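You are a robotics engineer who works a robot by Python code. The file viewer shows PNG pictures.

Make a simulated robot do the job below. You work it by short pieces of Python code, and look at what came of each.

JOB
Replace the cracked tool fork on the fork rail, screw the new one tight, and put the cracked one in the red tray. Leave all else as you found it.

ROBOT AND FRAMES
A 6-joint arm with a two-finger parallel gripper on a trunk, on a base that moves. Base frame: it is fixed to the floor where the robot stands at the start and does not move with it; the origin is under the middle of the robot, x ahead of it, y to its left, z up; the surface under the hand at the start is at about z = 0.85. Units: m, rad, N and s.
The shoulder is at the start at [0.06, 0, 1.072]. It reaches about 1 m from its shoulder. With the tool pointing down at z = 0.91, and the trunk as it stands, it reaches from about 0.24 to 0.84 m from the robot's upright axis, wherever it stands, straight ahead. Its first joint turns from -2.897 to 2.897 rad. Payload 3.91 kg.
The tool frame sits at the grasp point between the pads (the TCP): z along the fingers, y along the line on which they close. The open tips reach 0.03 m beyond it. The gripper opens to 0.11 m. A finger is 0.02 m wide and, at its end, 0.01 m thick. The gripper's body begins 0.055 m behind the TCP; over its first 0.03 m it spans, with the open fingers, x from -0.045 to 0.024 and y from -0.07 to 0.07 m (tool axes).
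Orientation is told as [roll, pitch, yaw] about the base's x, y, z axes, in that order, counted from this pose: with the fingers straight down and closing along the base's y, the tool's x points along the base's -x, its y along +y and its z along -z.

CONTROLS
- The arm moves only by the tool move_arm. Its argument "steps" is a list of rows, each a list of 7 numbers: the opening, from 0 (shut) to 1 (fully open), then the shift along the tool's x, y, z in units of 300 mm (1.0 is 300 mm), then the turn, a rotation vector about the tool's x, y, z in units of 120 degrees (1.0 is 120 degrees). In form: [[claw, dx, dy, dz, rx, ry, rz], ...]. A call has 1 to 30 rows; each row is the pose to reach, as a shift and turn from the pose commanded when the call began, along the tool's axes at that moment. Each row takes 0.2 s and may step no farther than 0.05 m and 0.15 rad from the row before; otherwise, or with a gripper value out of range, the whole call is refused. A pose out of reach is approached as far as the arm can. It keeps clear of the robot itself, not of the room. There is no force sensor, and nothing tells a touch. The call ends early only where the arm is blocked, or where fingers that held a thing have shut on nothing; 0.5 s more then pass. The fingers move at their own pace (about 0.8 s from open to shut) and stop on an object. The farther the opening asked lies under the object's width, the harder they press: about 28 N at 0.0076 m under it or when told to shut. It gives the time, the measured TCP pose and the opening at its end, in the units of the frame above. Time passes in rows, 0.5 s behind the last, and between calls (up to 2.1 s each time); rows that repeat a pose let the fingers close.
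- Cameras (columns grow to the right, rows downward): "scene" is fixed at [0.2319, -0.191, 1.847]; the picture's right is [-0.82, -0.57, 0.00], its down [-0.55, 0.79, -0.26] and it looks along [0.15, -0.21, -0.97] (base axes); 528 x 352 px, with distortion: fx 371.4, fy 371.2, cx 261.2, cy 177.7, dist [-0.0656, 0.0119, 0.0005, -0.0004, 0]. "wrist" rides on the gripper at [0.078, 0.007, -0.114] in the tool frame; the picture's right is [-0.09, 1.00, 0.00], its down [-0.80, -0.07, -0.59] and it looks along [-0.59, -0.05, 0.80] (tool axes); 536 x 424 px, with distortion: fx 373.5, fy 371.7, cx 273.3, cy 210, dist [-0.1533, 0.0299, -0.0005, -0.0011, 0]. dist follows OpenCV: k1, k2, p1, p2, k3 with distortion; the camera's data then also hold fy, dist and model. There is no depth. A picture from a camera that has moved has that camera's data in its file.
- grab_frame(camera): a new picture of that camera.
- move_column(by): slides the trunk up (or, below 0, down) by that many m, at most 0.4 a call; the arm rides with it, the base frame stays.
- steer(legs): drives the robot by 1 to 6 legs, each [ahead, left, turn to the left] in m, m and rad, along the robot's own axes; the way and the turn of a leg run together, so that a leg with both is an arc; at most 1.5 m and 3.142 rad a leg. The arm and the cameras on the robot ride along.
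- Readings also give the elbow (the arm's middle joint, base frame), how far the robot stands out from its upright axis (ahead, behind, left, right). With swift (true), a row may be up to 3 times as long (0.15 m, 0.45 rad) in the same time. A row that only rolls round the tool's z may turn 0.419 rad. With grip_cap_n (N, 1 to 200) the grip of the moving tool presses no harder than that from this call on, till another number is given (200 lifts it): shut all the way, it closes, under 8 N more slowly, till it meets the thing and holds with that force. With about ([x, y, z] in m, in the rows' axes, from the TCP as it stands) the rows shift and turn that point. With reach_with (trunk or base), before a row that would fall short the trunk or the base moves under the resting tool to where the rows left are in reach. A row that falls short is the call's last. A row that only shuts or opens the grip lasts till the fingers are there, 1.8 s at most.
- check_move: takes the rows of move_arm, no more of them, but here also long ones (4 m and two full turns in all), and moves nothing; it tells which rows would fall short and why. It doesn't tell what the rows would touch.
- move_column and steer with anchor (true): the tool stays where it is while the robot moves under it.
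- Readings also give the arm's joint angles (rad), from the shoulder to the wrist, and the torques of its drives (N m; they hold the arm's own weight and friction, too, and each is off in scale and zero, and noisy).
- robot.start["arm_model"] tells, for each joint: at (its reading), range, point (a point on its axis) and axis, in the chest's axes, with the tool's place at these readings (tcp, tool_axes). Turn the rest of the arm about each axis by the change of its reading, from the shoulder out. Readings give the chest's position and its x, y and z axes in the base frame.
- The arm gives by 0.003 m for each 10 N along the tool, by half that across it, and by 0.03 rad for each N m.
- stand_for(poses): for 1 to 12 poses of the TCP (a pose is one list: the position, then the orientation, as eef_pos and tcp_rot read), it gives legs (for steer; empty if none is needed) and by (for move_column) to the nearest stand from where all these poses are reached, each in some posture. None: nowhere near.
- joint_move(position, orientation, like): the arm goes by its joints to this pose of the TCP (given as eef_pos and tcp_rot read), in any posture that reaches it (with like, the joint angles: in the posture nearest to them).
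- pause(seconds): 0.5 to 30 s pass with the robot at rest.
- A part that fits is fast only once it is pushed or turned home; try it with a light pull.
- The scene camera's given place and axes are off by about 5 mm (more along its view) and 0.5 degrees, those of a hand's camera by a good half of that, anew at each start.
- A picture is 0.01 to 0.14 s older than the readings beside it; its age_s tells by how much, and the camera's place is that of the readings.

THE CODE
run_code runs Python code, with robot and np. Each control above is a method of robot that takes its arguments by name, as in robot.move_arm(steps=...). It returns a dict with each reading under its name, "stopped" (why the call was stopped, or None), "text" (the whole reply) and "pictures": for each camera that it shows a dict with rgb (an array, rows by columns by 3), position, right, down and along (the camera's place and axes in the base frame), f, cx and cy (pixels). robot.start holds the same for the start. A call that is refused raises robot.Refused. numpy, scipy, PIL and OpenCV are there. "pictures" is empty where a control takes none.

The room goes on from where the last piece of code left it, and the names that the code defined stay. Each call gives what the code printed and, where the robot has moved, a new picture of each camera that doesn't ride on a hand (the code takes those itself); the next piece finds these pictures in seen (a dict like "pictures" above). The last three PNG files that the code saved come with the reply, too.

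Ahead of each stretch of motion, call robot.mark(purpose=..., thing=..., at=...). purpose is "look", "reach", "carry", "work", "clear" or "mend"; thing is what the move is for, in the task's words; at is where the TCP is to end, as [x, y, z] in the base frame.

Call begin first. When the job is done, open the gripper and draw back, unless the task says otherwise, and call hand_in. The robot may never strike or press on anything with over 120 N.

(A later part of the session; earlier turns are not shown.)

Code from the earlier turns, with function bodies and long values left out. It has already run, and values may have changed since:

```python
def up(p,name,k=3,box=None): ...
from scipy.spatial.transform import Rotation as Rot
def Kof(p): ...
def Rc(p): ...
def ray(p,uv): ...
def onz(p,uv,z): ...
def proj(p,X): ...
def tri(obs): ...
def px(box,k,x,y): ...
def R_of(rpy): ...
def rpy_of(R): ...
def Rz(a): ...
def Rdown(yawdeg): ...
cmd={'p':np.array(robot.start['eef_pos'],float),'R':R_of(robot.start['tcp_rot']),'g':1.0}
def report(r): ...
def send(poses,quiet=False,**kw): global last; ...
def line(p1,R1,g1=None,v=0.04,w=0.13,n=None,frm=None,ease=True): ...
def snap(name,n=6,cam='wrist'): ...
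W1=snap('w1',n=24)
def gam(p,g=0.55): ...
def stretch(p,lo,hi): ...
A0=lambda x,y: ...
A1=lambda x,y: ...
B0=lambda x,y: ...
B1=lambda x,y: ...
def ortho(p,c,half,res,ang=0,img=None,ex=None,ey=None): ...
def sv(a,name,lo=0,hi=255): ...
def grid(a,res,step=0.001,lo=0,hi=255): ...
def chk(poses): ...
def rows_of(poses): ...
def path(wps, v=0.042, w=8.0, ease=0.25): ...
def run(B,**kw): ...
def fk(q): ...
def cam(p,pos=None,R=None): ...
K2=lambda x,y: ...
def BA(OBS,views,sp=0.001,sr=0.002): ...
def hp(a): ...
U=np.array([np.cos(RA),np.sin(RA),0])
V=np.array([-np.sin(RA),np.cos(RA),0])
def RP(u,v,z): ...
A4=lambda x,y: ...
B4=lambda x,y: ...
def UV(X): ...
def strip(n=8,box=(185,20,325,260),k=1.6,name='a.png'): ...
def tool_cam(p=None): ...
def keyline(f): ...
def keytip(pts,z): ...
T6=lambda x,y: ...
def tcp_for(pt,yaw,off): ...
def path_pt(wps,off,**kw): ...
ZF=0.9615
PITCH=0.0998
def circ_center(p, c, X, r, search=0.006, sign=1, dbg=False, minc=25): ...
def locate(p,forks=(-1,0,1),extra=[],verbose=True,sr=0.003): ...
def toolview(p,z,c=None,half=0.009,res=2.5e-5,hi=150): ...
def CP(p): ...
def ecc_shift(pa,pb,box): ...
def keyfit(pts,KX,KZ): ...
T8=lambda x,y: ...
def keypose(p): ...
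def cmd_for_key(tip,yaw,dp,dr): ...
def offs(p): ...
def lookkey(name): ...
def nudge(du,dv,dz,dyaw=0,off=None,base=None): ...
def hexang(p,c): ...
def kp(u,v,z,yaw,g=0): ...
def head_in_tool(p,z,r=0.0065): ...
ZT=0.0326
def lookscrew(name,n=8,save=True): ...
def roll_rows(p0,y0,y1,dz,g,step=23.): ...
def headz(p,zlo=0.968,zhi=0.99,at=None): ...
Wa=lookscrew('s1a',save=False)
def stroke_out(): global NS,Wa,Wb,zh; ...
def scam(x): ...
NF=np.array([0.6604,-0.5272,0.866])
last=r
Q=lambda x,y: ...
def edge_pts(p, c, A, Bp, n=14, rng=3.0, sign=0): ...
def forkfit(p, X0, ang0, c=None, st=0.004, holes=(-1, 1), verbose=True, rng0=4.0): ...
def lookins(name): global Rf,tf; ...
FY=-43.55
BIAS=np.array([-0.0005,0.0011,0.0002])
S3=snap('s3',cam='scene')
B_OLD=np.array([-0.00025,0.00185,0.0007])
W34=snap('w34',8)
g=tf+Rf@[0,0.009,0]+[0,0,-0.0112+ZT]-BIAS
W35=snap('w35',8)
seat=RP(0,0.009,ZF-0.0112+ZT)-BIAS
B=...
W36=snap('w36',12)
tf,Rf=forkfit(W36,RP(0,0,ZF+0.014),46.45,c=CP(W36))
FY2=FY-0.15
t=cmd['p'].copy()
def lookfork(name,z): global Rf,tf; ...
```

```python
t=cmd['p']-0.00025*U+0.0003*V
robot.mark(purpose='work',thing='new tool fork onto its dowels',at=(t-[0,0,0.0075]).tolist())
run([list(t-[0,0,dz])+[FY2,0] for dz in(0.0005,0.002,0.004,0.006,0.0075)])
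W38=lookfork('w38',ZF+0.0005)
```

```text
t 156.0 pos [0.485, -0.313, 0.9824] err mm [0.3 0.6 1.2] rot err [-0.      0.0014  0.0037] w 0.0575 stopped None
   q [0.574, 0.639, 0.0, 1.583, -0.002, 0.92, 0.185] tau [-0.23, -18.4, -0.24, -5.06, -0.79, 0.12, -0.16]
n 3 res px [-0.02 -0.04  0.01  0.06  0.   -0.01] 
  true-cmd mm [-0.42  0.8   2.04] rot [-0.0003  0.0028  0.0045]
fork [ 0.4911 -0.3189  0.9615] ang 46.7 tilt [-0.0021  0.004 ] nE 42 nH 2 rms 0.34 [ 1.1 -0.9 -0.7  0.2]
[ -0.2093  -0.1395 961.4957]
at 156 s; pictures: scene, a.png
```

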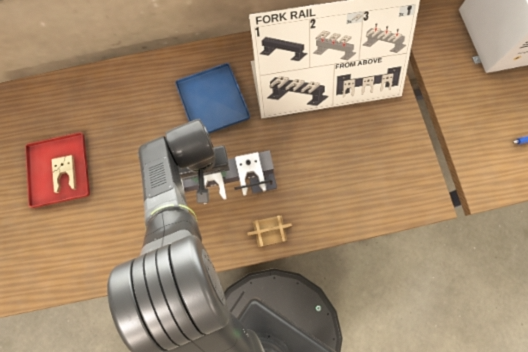

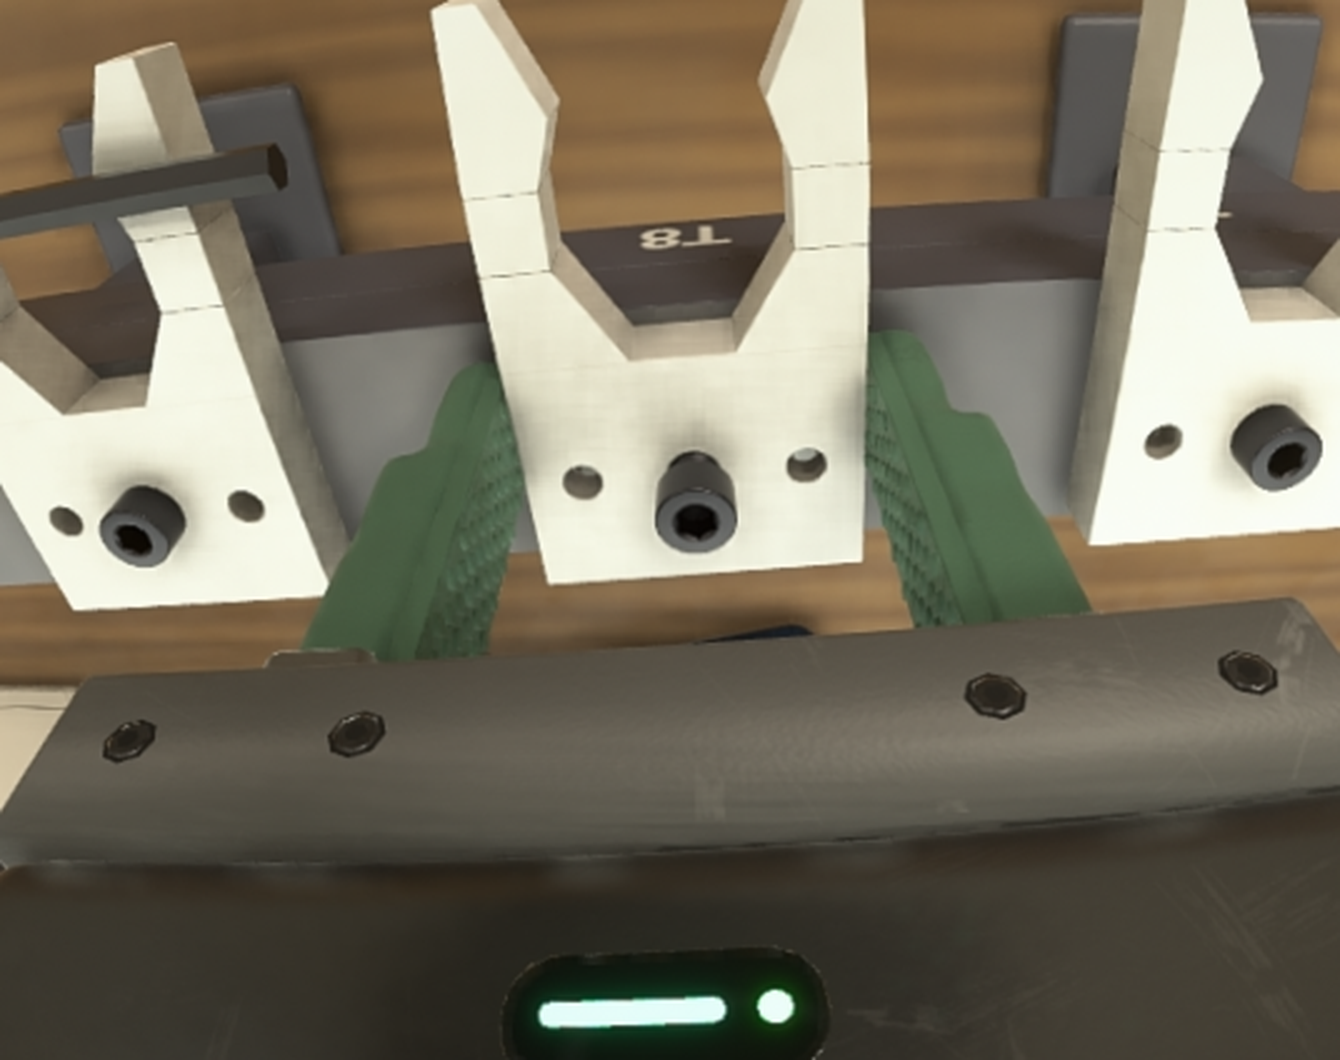

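```python
zh=headz(W38);print('head z',zh)
YA,YB=-202.,134.
t=cmd['p'].copy()
BIAS=np.array([-0.0003,0.0009,0.0005])
g=RP(0.00005,0.0001,0.9685+ZT)-BIAS
robot.mark(purpose='reach',thing='screw of the new fork',at=g.tolist())
run([list(t)+[FY2,0.64],list(t+[0,0,0.008])+[FY2,0.64],list(t+[0,0,0.019]-0.002*V)+[FY2,0.64]])
B=path([list(g+[0,0,0.002])+[20,0.3],list(g)+[YB,0.2]],w=21)
run(B,swift=True)
W39=lookscrew('w39');zh=headz(W39);print('head z',zh,hexang(W39,RP(0,0,zh)))
X,e=tri([(CP(p),circ_center(p,CP(p),RP(0,0,zh),0.0034,0.003,minc=5)[0]) for p in(W38,W39)]);print(UV(X),e)
```

```text
head z 0.9755499999999991
t 157.5 pos [0.4861, -0.3145, 1.0003] err mm [-0.   0.5  0.1] rot err [0.0021 0.0008 0.0037] w 0.0699 stopped None
   q [0.578, 0.614, 0.0, 1.562, 0.0, 0.969, 0.182] tau [-0.84, -20.27, -0.3, -6.08, -0.94, 0.11, -0.03]
t 160.0 pos [0.4922, -0.319, 1.0017] err mm [0.8 0.5 1.1] rot err [0.0037 0.0091 0.0093] w 0.0231 stopped None
   q [0.578, 0.628, 0.0, 1.534, -0.002, 0.988, -2.923] tau [-0.62, -20.97, -0.31, -6.14, -0.93, 0.21, -0.03]
n 4 res px [ 0.05  0.03 -0.04 -0.04 -0.02  0.09  0.02 -0.07] 
  true-cmd mm [-0.18  0.71  0.71] rot [-0.0015  0.004   0.008 ]
  tips centre [ -0.13  -0.05 968.71]
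head z 0.9755499999999991 (np.float64(24.2), np.float64(2.69))
[ -0.0357   0.0176 975.6992] [array([-0.15, -0.  ]), array([-0.14,  0.01])]
at 160 s; pictures: scene, a.png
```

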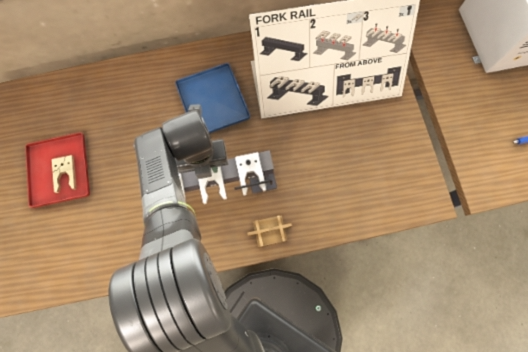

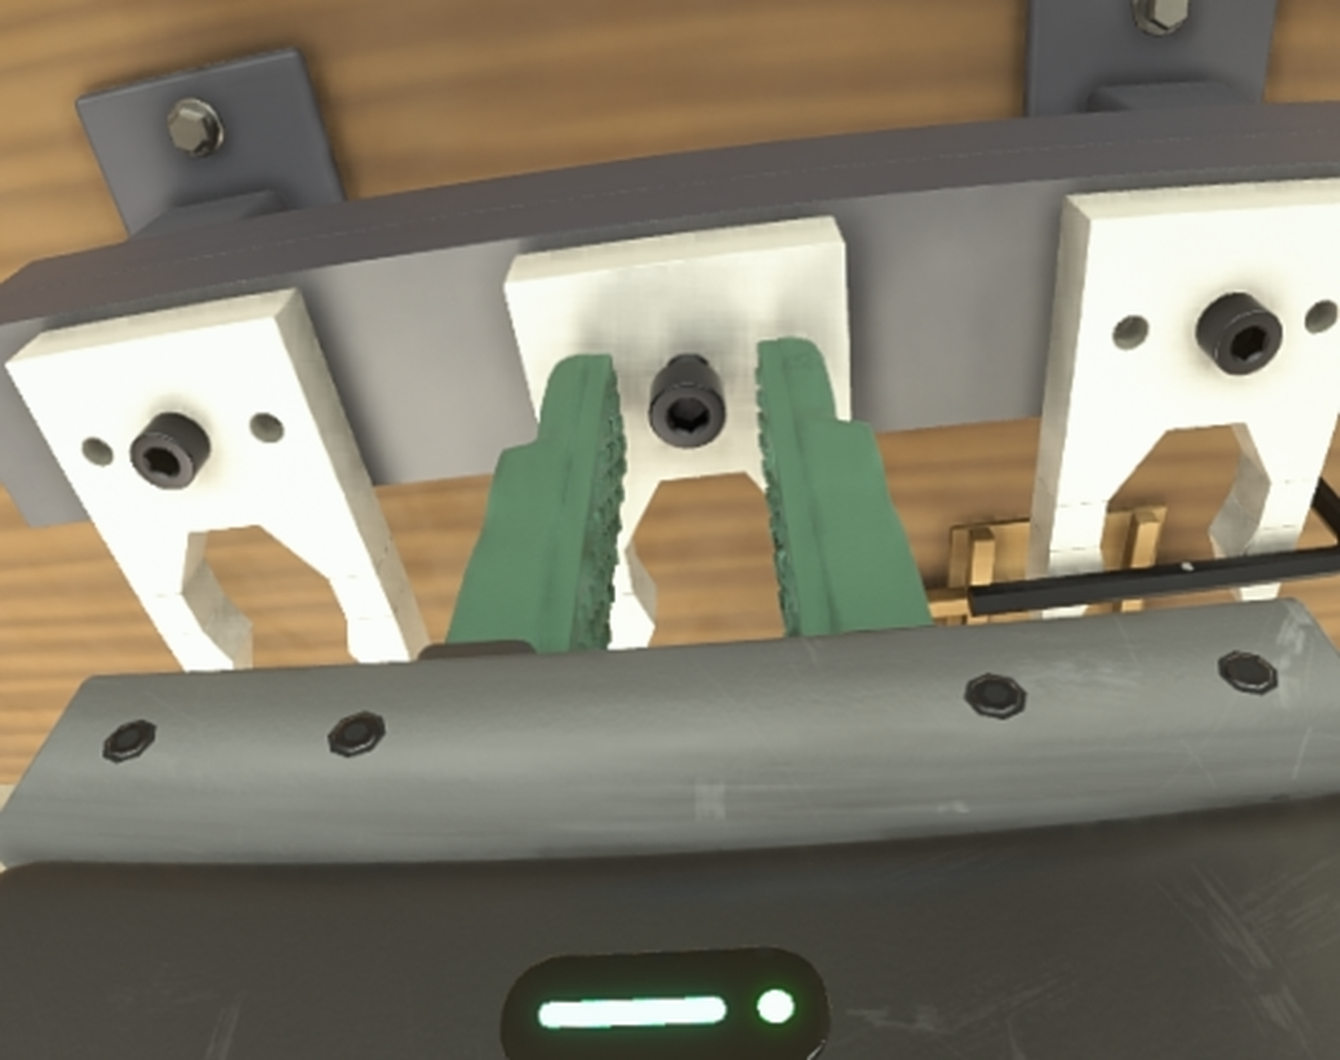

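```python
XY=cmd['p'].copy();NI=0
def turn_in(ang=336.,press=0.0):
    global zh,NI,Wa
    NI+=1;t=cmd['p'].copy();dz=-0.00125*ang/360
    robot.mark(purpose='work',thing='screw of the new fork (spin in)',at=(t+[0,0,dz-press]).tolist())
    B=np.array(roll_rows(t,YB,YB-ang,dz,0));B[:,2]-=press*np.minimum(1,np.arange(1,len(B)+1)/2)
    r=run([list(t)+[YB,0]]+B.tolist(),swift=True)
    Wa=snap('i%da'%NI,6);locate(Wa,verbose=False);za=headz(Wa);print('stroke',NI,'head z',round(za,5),'sink',round((zh-za)*1e3,2),'tips',UV(Wa['pos']+Wa['R']@[0,0,ZT]).round(2),'dz',round((Wa['pos']-Wa['cp'])[2]*1e3,2),hexang(Wa,RP(0,0,za)))
    ok=(not r['stopped']) and 0.0008<zh-za<0.0016;zh=za;return ok
def wind_back():
    t=cmd['p'].copy();y=cmd['yaw'];zt=max(zh-0.0068,ZF+0.0018)+ZT-0.0006
    run([list(t)+[y,0.19]]+roll_rows(t,y,YB,zt-t[2],0.19),swift=True,quiet=True)
ok=turn_in(press=0.001);up(Wa,'a.png',2.5);print(ok)
```

```text
t 164.0 pos [0.493, -0.3177, 0.9999] err mm [1.6 1.8 1.5] rot err [0.0011 0.0028 0.0004] w 0.0119 stopped None
   q [0.578, 0.628, 0.0, 1.538, -0.002, 0.977, 2.948] tau [0.78, -17.88, -0.5, -4.9, -1.07, 0.05, -0.06]
stroke 1 head z 0.97425 sink 1.3 tips [  0.38  -0.5  968.  ] dz 2.17 (np.float64(44.6), np.float64(2.34))
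True
at 164 s; pictures: scene, a.png
```

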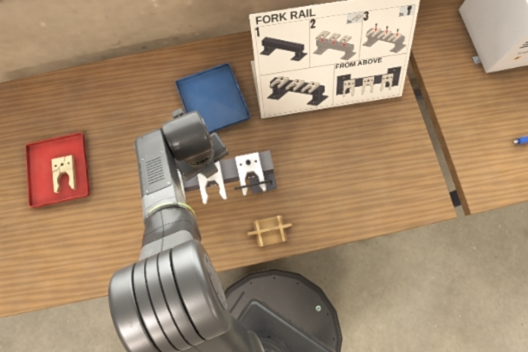

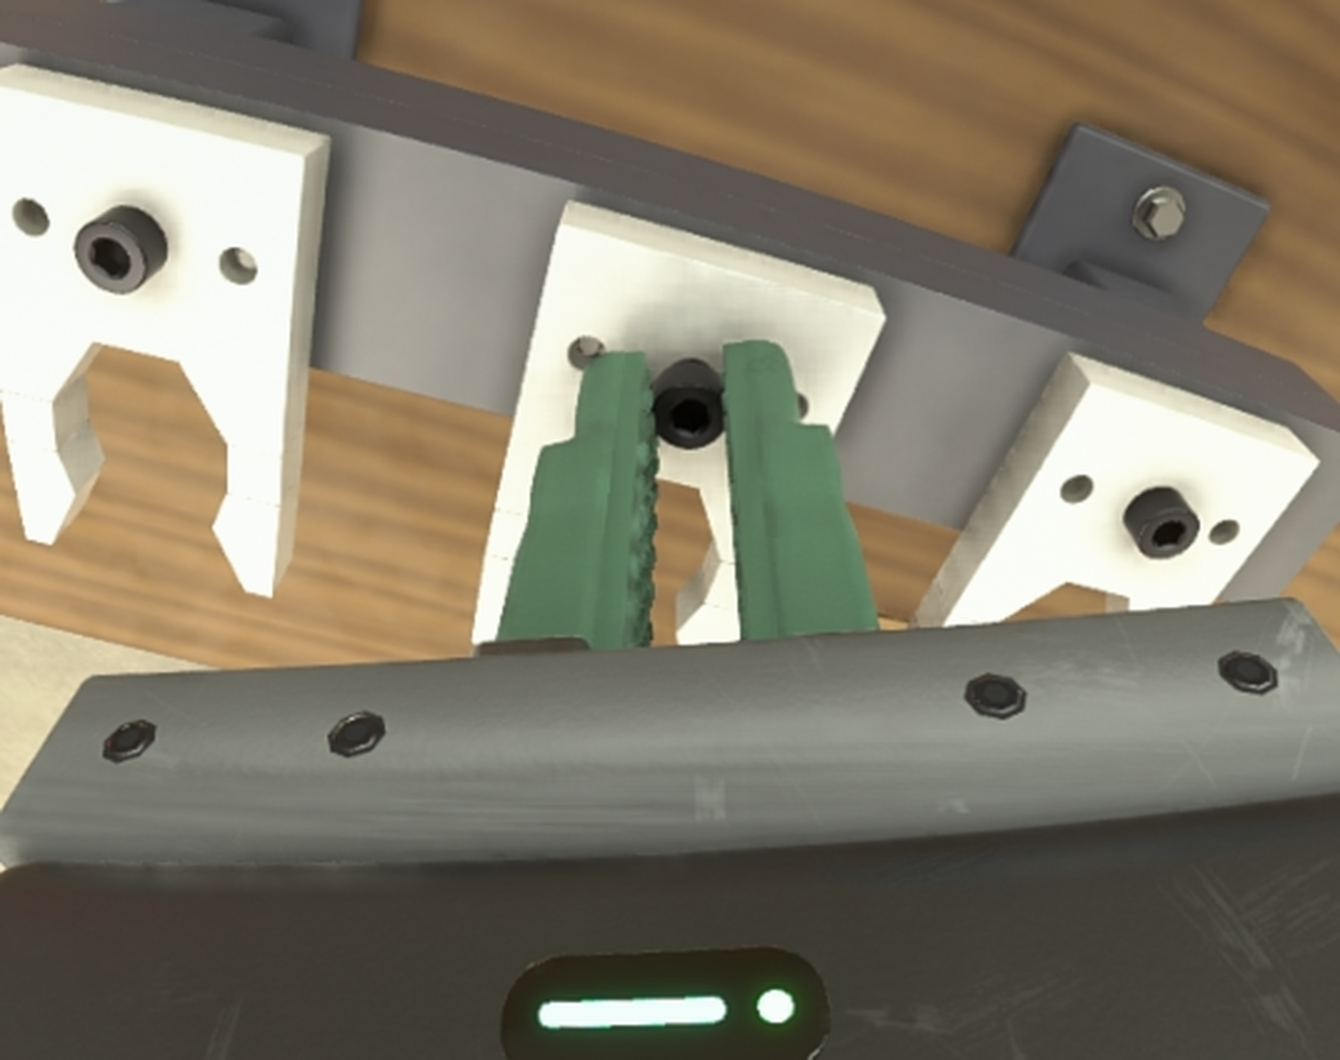

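```python
for i in range(4):
    wind_back()
    if not turn_in(): break
up(Wa,'a.png',2.5)
print('neighbours',[round(headz(Wa,at=RP(f*PITCH,0.0001,0)),5) for f in(-1,1)],'orig',headz(W1))
```

```text
t 172.5 pos [0.493, -0.3189, 0.9982] err mm [ 1.6  0.6 -0.1] rot err [ 0.0011  0.0028 -0.0016] w 0.0122 stopped None
   q [0.578, 0.63, 0.0, 1.539, 0.0, 0.974, 2.948] tau [0.1, -20.77, -0.47, -5.11, -1.42, 0.54, -0.08]
stroke 2 head z 0.9731 sink 1.15 tips [  0.4   -0.55 966.03] dz 0.35 (np.float64(8.7), np.float64(2.84))
t 180.8 pos [0.4923, -0.3187, 0.9974] err mm [0.9 0.8 0.3] rot err [0.0065 0.0028 0.0004] w 0.0117 stopped None
   q [0.581, 0.632, 0.0, 1.538, 0.005, 0.977, 2.941] tau [0.92, -19.3, -0.08, -4.64, -1.13, 0.22, -0.08]
stroke 3 head z 0.97195 sink 1.15 tips [  0.28  -0.14 965.9 ] dz 1.37 (np.float64(32.0), np.float64(3.0))
t 189.3 pos [0.4915, -0.3183, 0.9976] err mm [0.1 1.2 1.6] rot err [0.0069 0.0037 0.0014] w 0.0121 stopped None
   q [0.579, 0.632, 0.0, 1.541, 0.002, 0.97, 2.943] tau [-1.04, -18.93, -0.38, -5.61, -0.84, 0.07, -0.07]
stroke 4 head z 0.9706 sink 1.35 tips [ -0.04   0.59 964.44] dz 1.06 (np.float64(55.1), np.float64(1.78))
t 197.9 pos [0.4933, -0.3184, 0.9957] err mm [1.9 1.1 1.1] rot err [0.0026 0.0065 0.0004] w 0.0121 stopped None
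   q [0.578, 0.635, 0.0, 1.541, -0.002, 0.97, 2.95] tau [-1.35, -19.93, -0.16, -5.06, -0.68, 0.64, -0.01]
stroke 5 head z 0.9696 sink 1.0 tips [  0.17  -0.14 962.93] dz 0.9 (np.float64(20.9), np.float64(2.91))
neighbours [np.float64(0.96925), np.float64(0.96935)] orig 0.9691999999999998
at 198 s; pictures: scene, a.png
```

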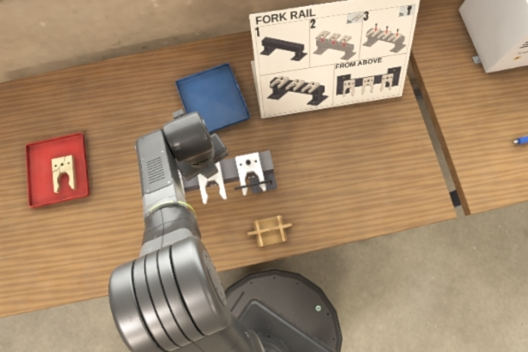

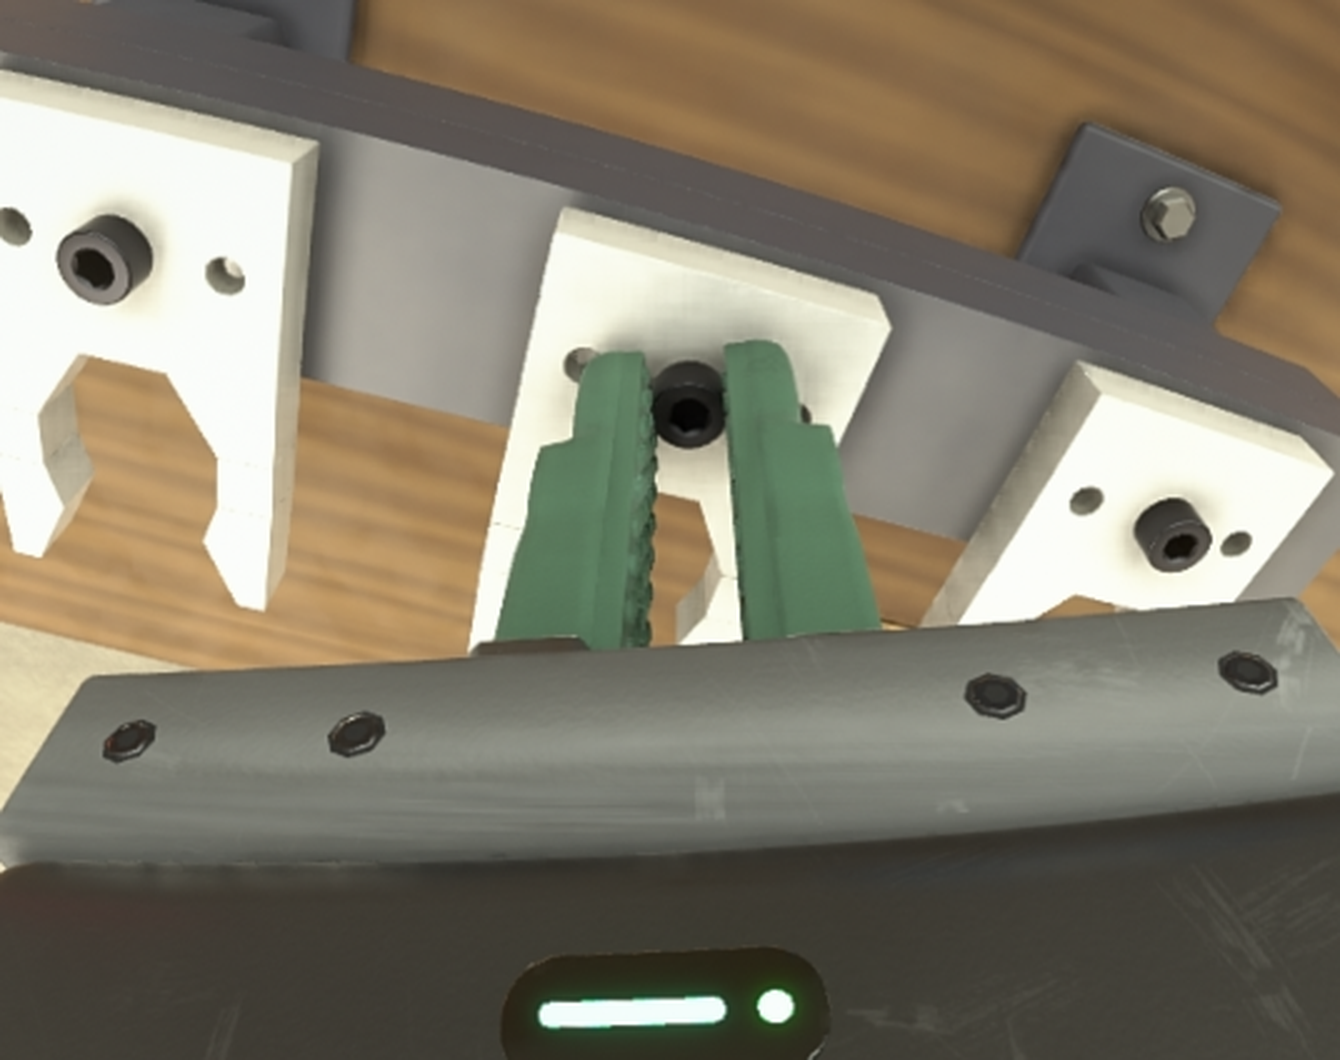

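```python
t=cmd['p'].copy()
robot.mark(purpose='clear',thing='screw of the new fork',at=(t+[0,0,0.015]).tolist())
run([list(t)+[YA,0.2],list(t+[0,0,0.007])+[YA+3,0.2],list(t+[0,0,0.016])+[YA+10,0.2]])
W40=lookscrew('w40',n=16,save=False);zh=headz(W40);print(zh,hexang(W40,RP(0,0,zh)))
g=RP(-0.1006,0.0583,0.98346)-BIAS
robot.mark(purpose='reach',thing='hex key',at=g.tolist())
B=path([list(RP(-0.05,0.03,1.018))+[-75,0.2],list(g+[0,0,0.022])+[46.3,0.17]],w=21)
run(B,swift=True)
W41=lookscrew('w41');strip(box=(200,20,340,260),name='b.png')
```

```text
t 199.5 pos [0.4906, -0.319, 1.0115] err mm [-0.8  0.5  0.9] rot err [0.0015 0.0068 0.0008] w 0.022 stopped None
   q [0.578, 0.609, 0.0, 1.531, -0.003, 1.005, 2.773] tau [-0.72, -19.77, -0.42, -6.55, -1.06, 0.06, 0.05]
n 5 res px [ 0.01  0.    0.03  0.06 -0.14 -0.19  0.13  0.14 -0.03 -0.04] 
  true-cmd mm [-0.85  1.09  0.75] rot [-0.0032  0.0056  0.0022]
  tips centre [ -0.39   0.69 978.79]
0.9693499999999998 (np.float64(20.4), np.float64(2.98))
t 203.0 pos [0.3798, -0.352, 1.005] err mm [-0.   0.3  0. ] rot err [ 0.005  -0.0006  0.0029] w 0.0191 stopped None
   q [0.791, 0.527, 0.0, 1.695, 0.003, 0.923, -1.602] tau [-0.17, -16.94, -0.33, -5.35, -0.96, 0.02, -0.1]
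n 2 res px [-0. -0.  0.  0.] 
  true-cmd mm [-0.63  0.88  0.62] rot [0.0005 0.0022 0.0004]
  tips centre [-100.88   58.59  972.98]
at 203 s; pictures: scene, a.png, b.png
```

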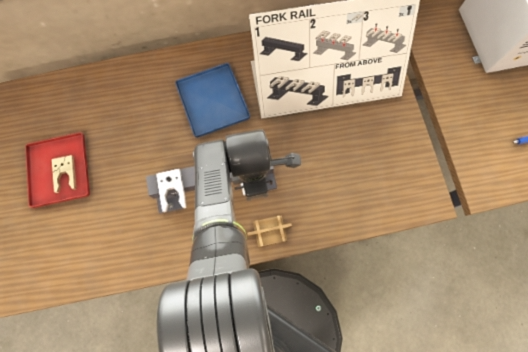

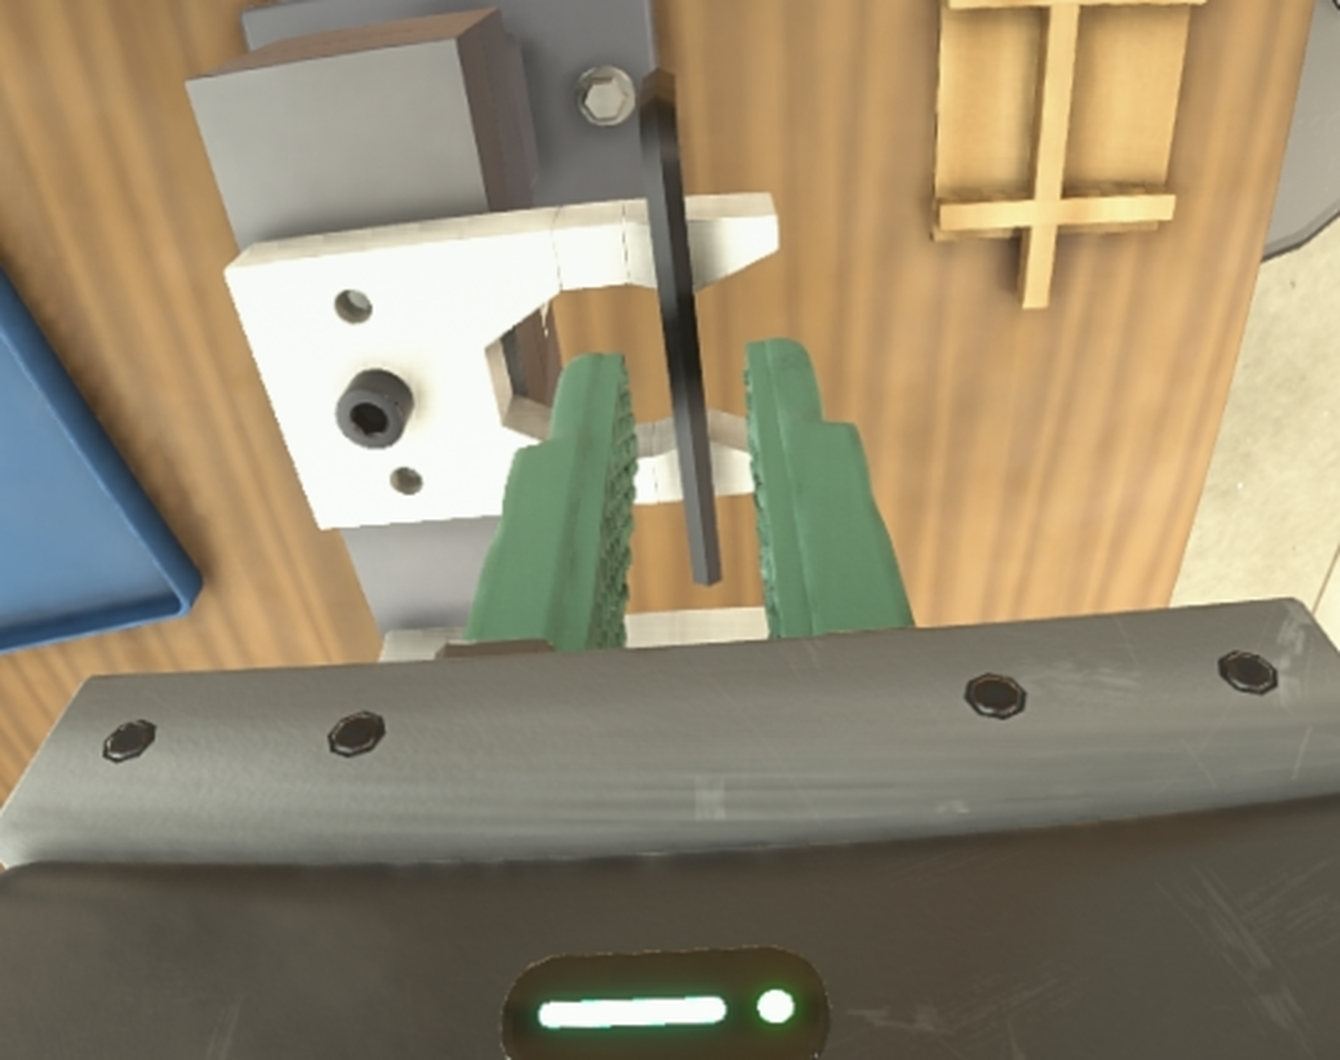

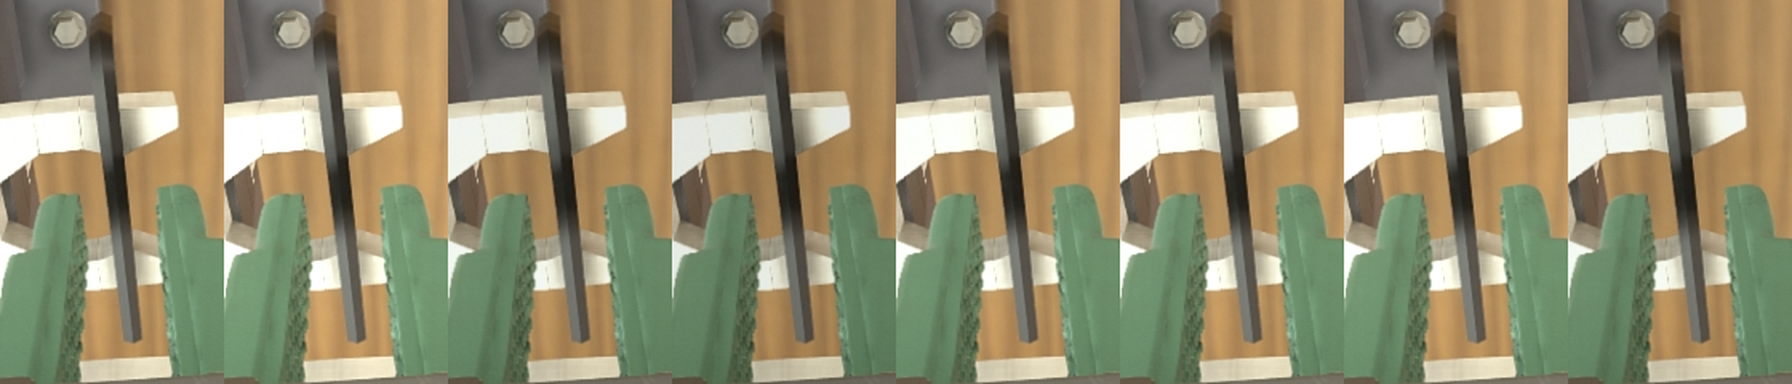

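```python
c=CP(W41);zk=ZF+0.00346;pts=[]
for s in(-1,1):
    e=edge_pts(W41,c,RP(-0.128,0.0583+s*0.003,zk),RP(-0.062,0.0583+s*0.003,zk),30,3.5)
    a=np.array([UV(onz(c,uv,zk)) for uv in e]);from scipy.stats import theilslopes
    k=theilslopes(a[:,1],a[:,0]+100.6);pts.append((k[0],np.median(a[:,1]-k[0]*(a[:,0]+100.6))));print(len(e),pts[-1])
sl,v0=np.mean(pts,0);ky=46.45+np.degrees(sl);print(ky,v0)
assert abs(v0-58.3)<2 and abs(sl)<0.04
g=RP(-0.1002,v0/1e3,0.9840)-(W41['pos']-W41['cp'])
robot.mark(purpose='reach',thing='hex key',at=g.tolist())
run([list(g+[0,0,0.012])+[ky,0.16],list(g+[0,0,0.003])+[ky,0.14],list(g)+[ky,0.13],list(g)+[ky,0]])
W42=lookscrew('w42',n=12);up(gam(W42,0.6),'b.png',14,(235,15,295,85))
```

```text
29 (np.float64(0.007222048353647016), np.float64(55.08811123341024))
30 (np.float64(0.008509197560729069), np.float64(61.17510293500874))
46.90066699868809 58.13160708420949
t 204.4 pos [0.3823, -0.3512, 0.983] err mm [ 1.7  1.  -0.4] rot err [ 0.0039  0.0114 -0.0016] w 0.0048 stopped None
   q [0.784, 0.567, 0.0, 1.71, -0.007, 0.869, -1.595] tau [-0.43, -18.47, -0.42, -5.4, -0.92, 0.02, -0.04]
n 2 res px [-0.    0.01  0.   -0.02] 
  true-cmd mm [0.47 1.4  0.  ] rot [0.0004 0.0025 0.0009]
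  tips centre [-99.12  57.76 950.79]
at 204 s; pictures: scene, a.png, b.png
```

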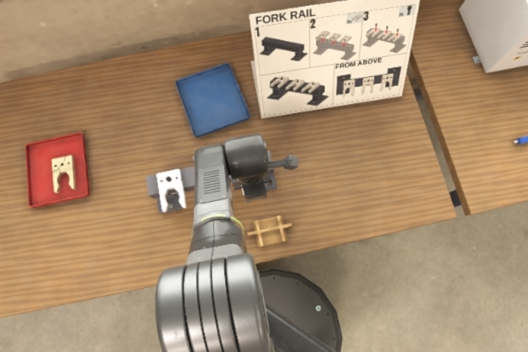

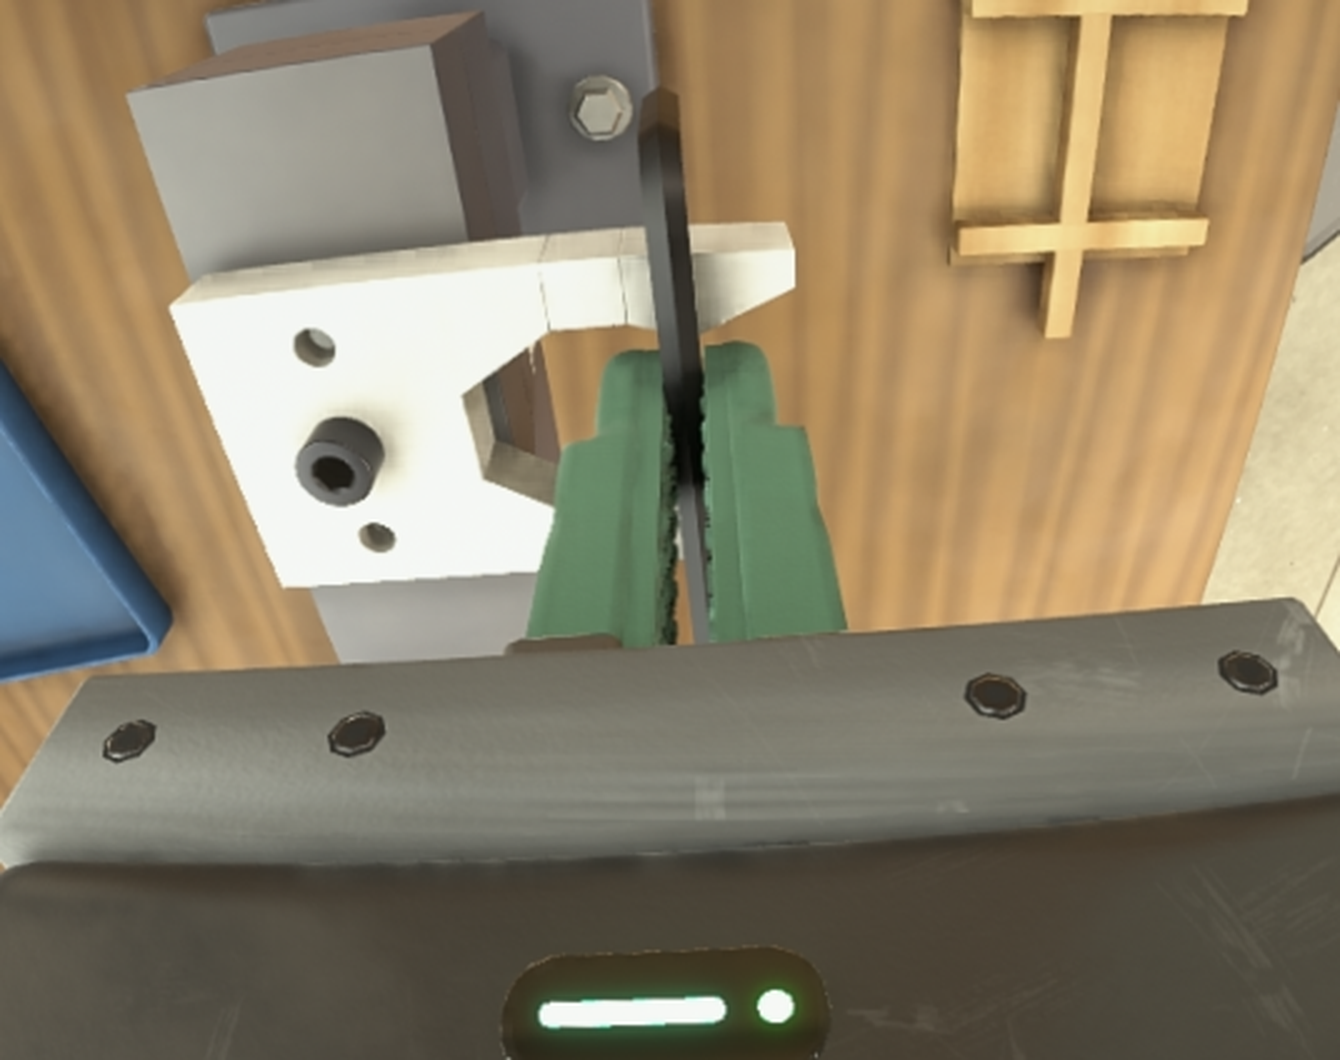

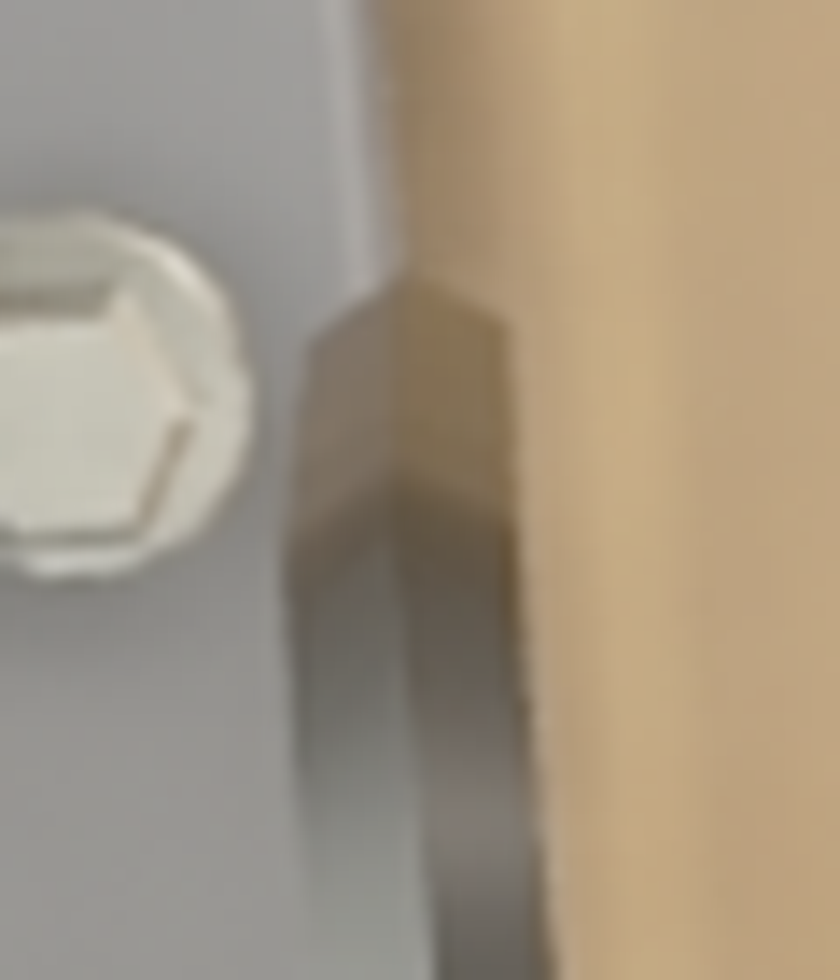

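```python
KZ=0.0184
KT=keytip([T8(410,270),T8(305,347),T8(511,325)],KZ+0.032);print(KT)
KX=KT[0];KQ=Rot.from_rotvec([-KT[1]/0.032*0.5,0,0]).as_matrix()
k0=cmd['p']+cmd['R']@KT
SC=RP(0.00003,0.00008,0.9694)
dp=np.array([-0.0003,0.0010,0.0006])
hov=SC-dp+[0,0,0.003]
B=path_pt([list(k0+[0,0,0.036])+[46,0],list(k0+0.3*(hov-k0)*[1,1,0]+[0,0,0.058])+[38,0],list(hov+[-0.006,-0.001,0.011])+[22,0],list(hov)+[20.5,0]],KT,v=0.026)
robot.mark(purpose='carry',thing='hex key',at=B[-1,:3].tolist())
run(B)
def lookkey(name):
    p=snap(name,10);locate(p);keypose(p);up(gam(p,0.6),'b.png',14,(235,15,295,85))
    o=circ_center(p,CP(p),SC,0.0064,0.002);hc=onz(CP(p),o[0],SC[2]);p['hc']=hc;print('head centre',UV(hc).round(2),round(o[1],2));return p
W43=lookkey('w43');up(W43,'a.png',2)
```

```text
corners [48.4555 -0.1273 50.4   ] [46.5343 -3.4145 50.4   ] [46.6184  2.6531 50.4   ]
[ 0.0449 -0.0003  0.0504]
t 207.4 pos [0.535, -0.3041, 1.0203] err mm [ 1.7 -0.4 -1.9] rot err [-0.0023  0.0034  0.0032] w 0.0048 stopped None
   q [0.506, 0.637, 0.0, 1.447, -0.003, 1.059, -0.864] tau [-0.35, -20.33, -0.44, -6.92, -1.04, 0.2, 0.01]
n 3 res px [ 0.01  0.04 -0.01 -0.09  0.    0.03] 
  true-cmd mm [ 0.06  0.96 -1.33] rot [0.0003 0.0022 0.0033]
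key tip [  0.12  -0.26 970.56] rpy [-0.17  0.12 20.69]
head centre [  0.21  -0.01 969.4 ] 0.92
at 207 s; pictures: scene, b.png, a.png
```

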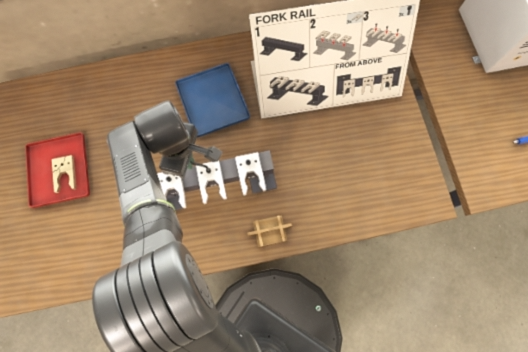

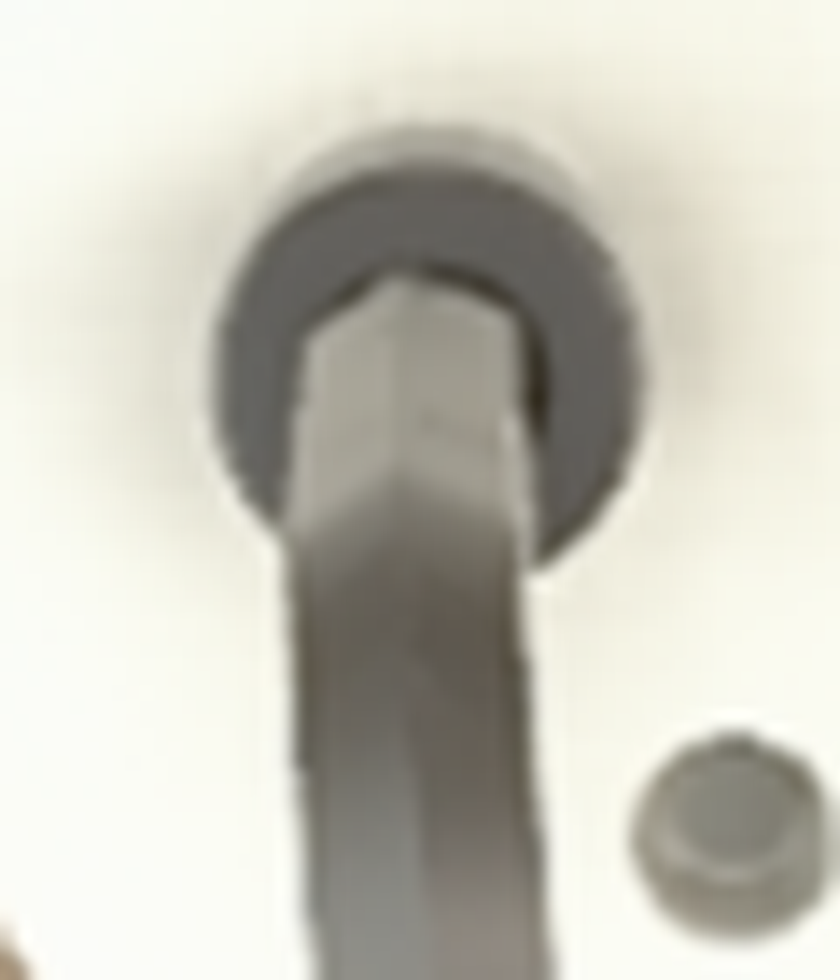

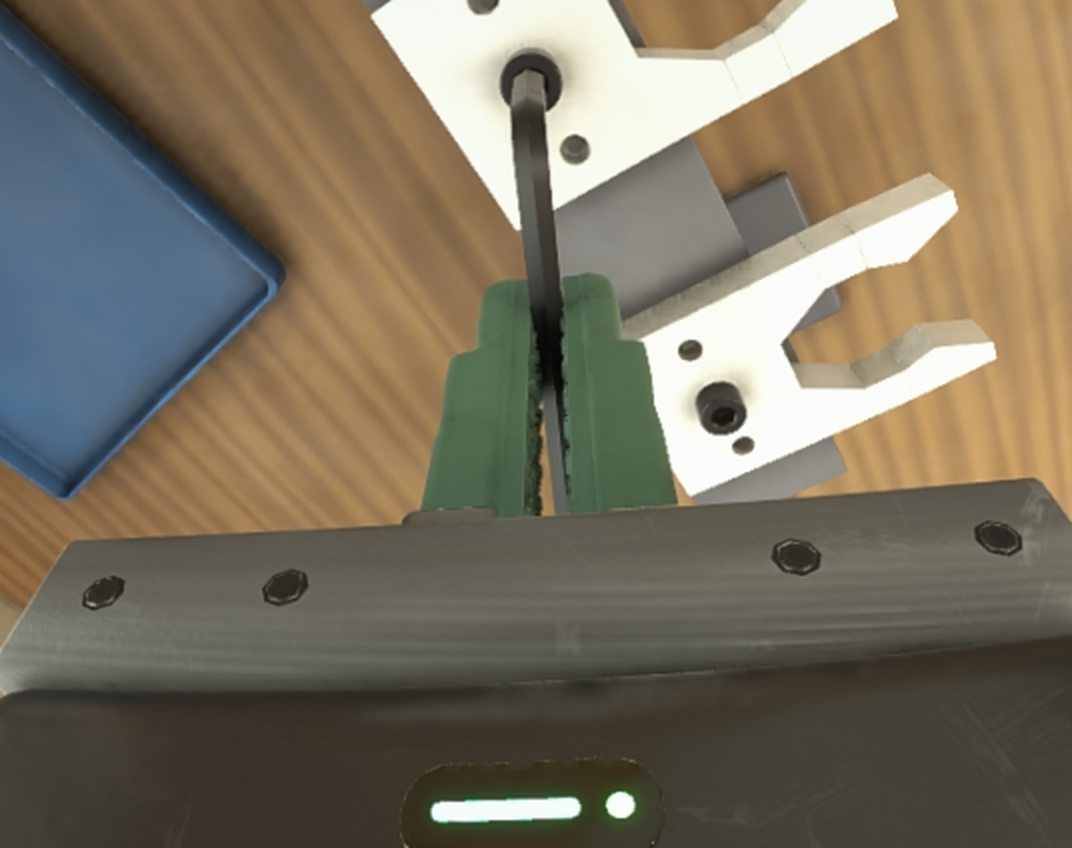

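```python
robot.mark(purpose='work',thing='hex key into the screw',at=(cmd['p']-[0,0,0.006]).tolist())
send([nudge(0.1,0.28,-0.5),nudge(0.1,0.28,-1.6),nudge(0.1,0.28,-2.8)])
W44=lookkey('w44')
```

```text
t 208.2 pos [0.5343, -0.3027, 1.0184] err mm [ 1.1  0.7 -1. ] rot err [-0.0023  0.0034  0.0032] w 0.0048 stopped None
   q [0.506, 0.639, 0.0, 1.45, -0.003, 1.054, -0.864] tau [-0.59, -20.35, -0.44, -6.39, -1.05, 0.09, -0.04]
n 3 res px [-0.01  0.03  0.03 -0.1  -0.02  0.05] 
  true-cmd mm [-0.38  0.83 -0.09] rot [0.0005 0.0021 0.0038]
key tip [ -0.18   0.24 968.99] rpy [-0.16  0.11 20.72]
head centre [  0.25   0.03 969.4 ] 0.79
at 208 s; pictures: scene, b.png
```

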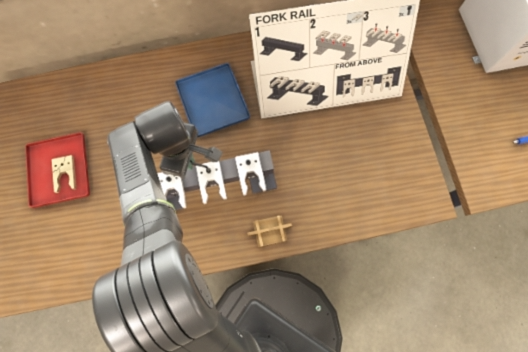

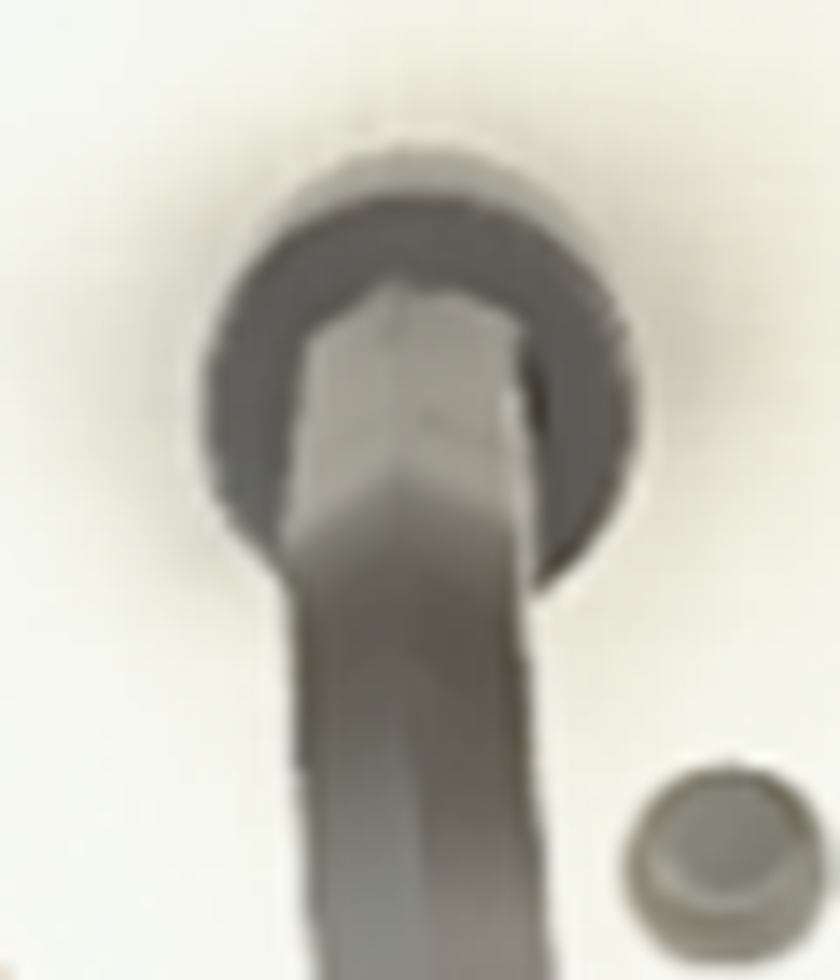

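```python
send([nudge(0.45,-0.2,0),nudge(0.45,-0.2,-0.8)])
W45=lookkey('w45')
```

```text
t 209.1 pos [0.5331, -0.3019, 1.0189] err mm [-0.6  1.3  0.3] rot err [-0.0016  0.0015  0.0052] w 0.0048 stopped None
   q [0.506, 0.639, 0.0, 1.454, -0.002, 1.047, -0.866] tau [0.7, -20.92, -0.14, -5.45, -1.1, 0.6, -0.01]
n 3 res px [-0.01  0.04  0.01 -0.11 -0.01  0.05] 
  true-cmd mm [-0.23  0.89 -0.66] rot [0.0004 0.0022 0.0049]
key tip [  0.39  -0.08 967.63] rpy [-0.16  0.11 20.78]
head centre [  0.24  -0.02 969.4 ] 0.85
at 209 s; pictures: scene, b.png
```

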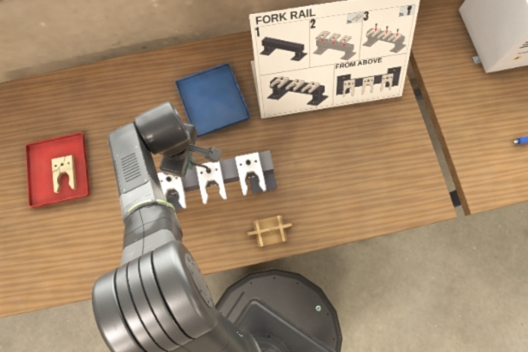

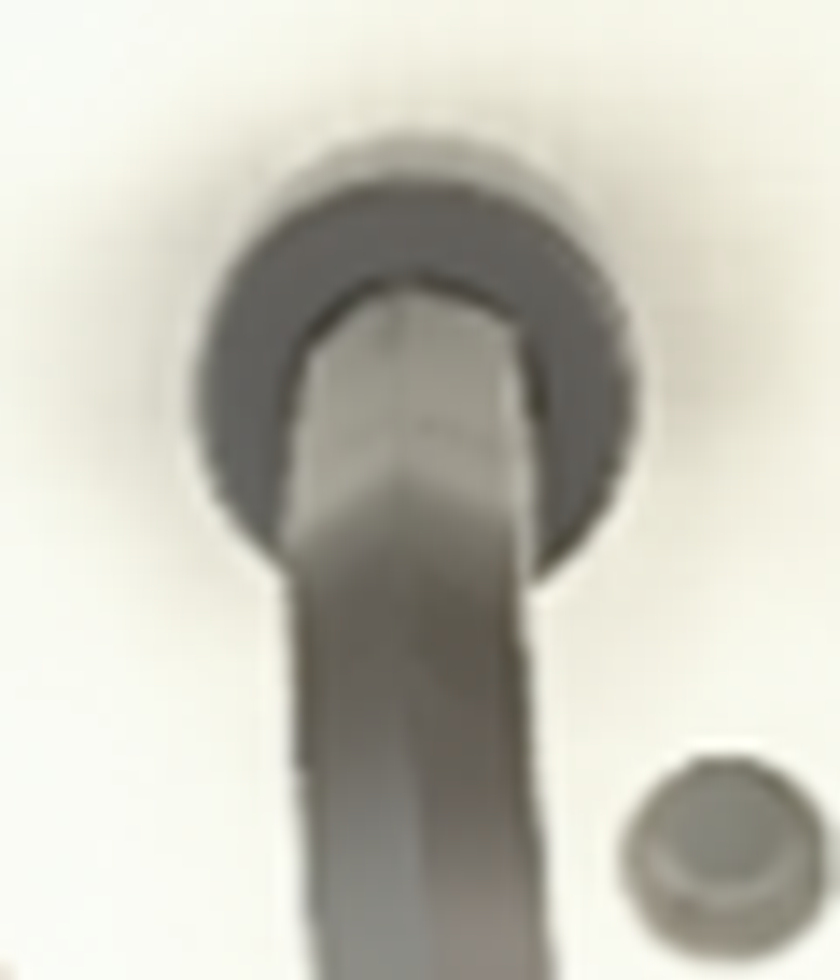

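```python
robot.mark(purpose='work',thing='screw of the new fork (tighten with hex key)',at=nudge(0,0,-3.7,-125)[0].tolist())
send([nudge(-0.1,0,-1.6),nudge(-0.1,0,-3.3)]+[nudge(-0.1,0,-3.3-a/288,-a) for a in(3,10,18,26,34,42,49,53)])
TURN=53.
def tcheck(name,show=False):
    p=snap(name,5);locate(p,verbose=False);Rk=p['R']@KQ;tip=p['pos']+p['R']@KT
    lag=Rot.from_matrix(p['R']@p['cR'].T).as_rotvec()[2];d=p['cR'].T@(p['pos']-p['cp']-dp)*1e3
    print('turn',TURN,'tip',UV(tip).round(2),'lag deg',round(np.degrees(lag),2),'d tool',d.round(2),'w',last['width'],'tau',last['joint torques'])
    if show: up(gam(p,0.6),'b.png',14,(235,15,295,85));up(p,'a.png',2)
    return p,lag,d
p,lag,d=tcheck('t53',True)
```

```text
t 211.3 pos [0.531, -0.3418, 1.0157] err mm [1.4 1.4 0.6] rot err [0.0028 0.0006 0.0052] w 0.0048 stopped None
   q [0.578, 0.684, 0.0, 1.384, 0.0, 1.073, -0.014] tau [-0.87, -21.75, -0.54, -4.09, -0.94, 0.84, -0.01]
turn 53.0 tip [ -0.38  -0.08 964.65] lag deg 0.31 d tool [-0.17 -0.56  0.76] w 0.0048 tau [-0.87, -21.75, -0.54, -4.09, -0.94, 0.84, -0.01]
at 211 s; pictures: scene, b.png, a.png
```

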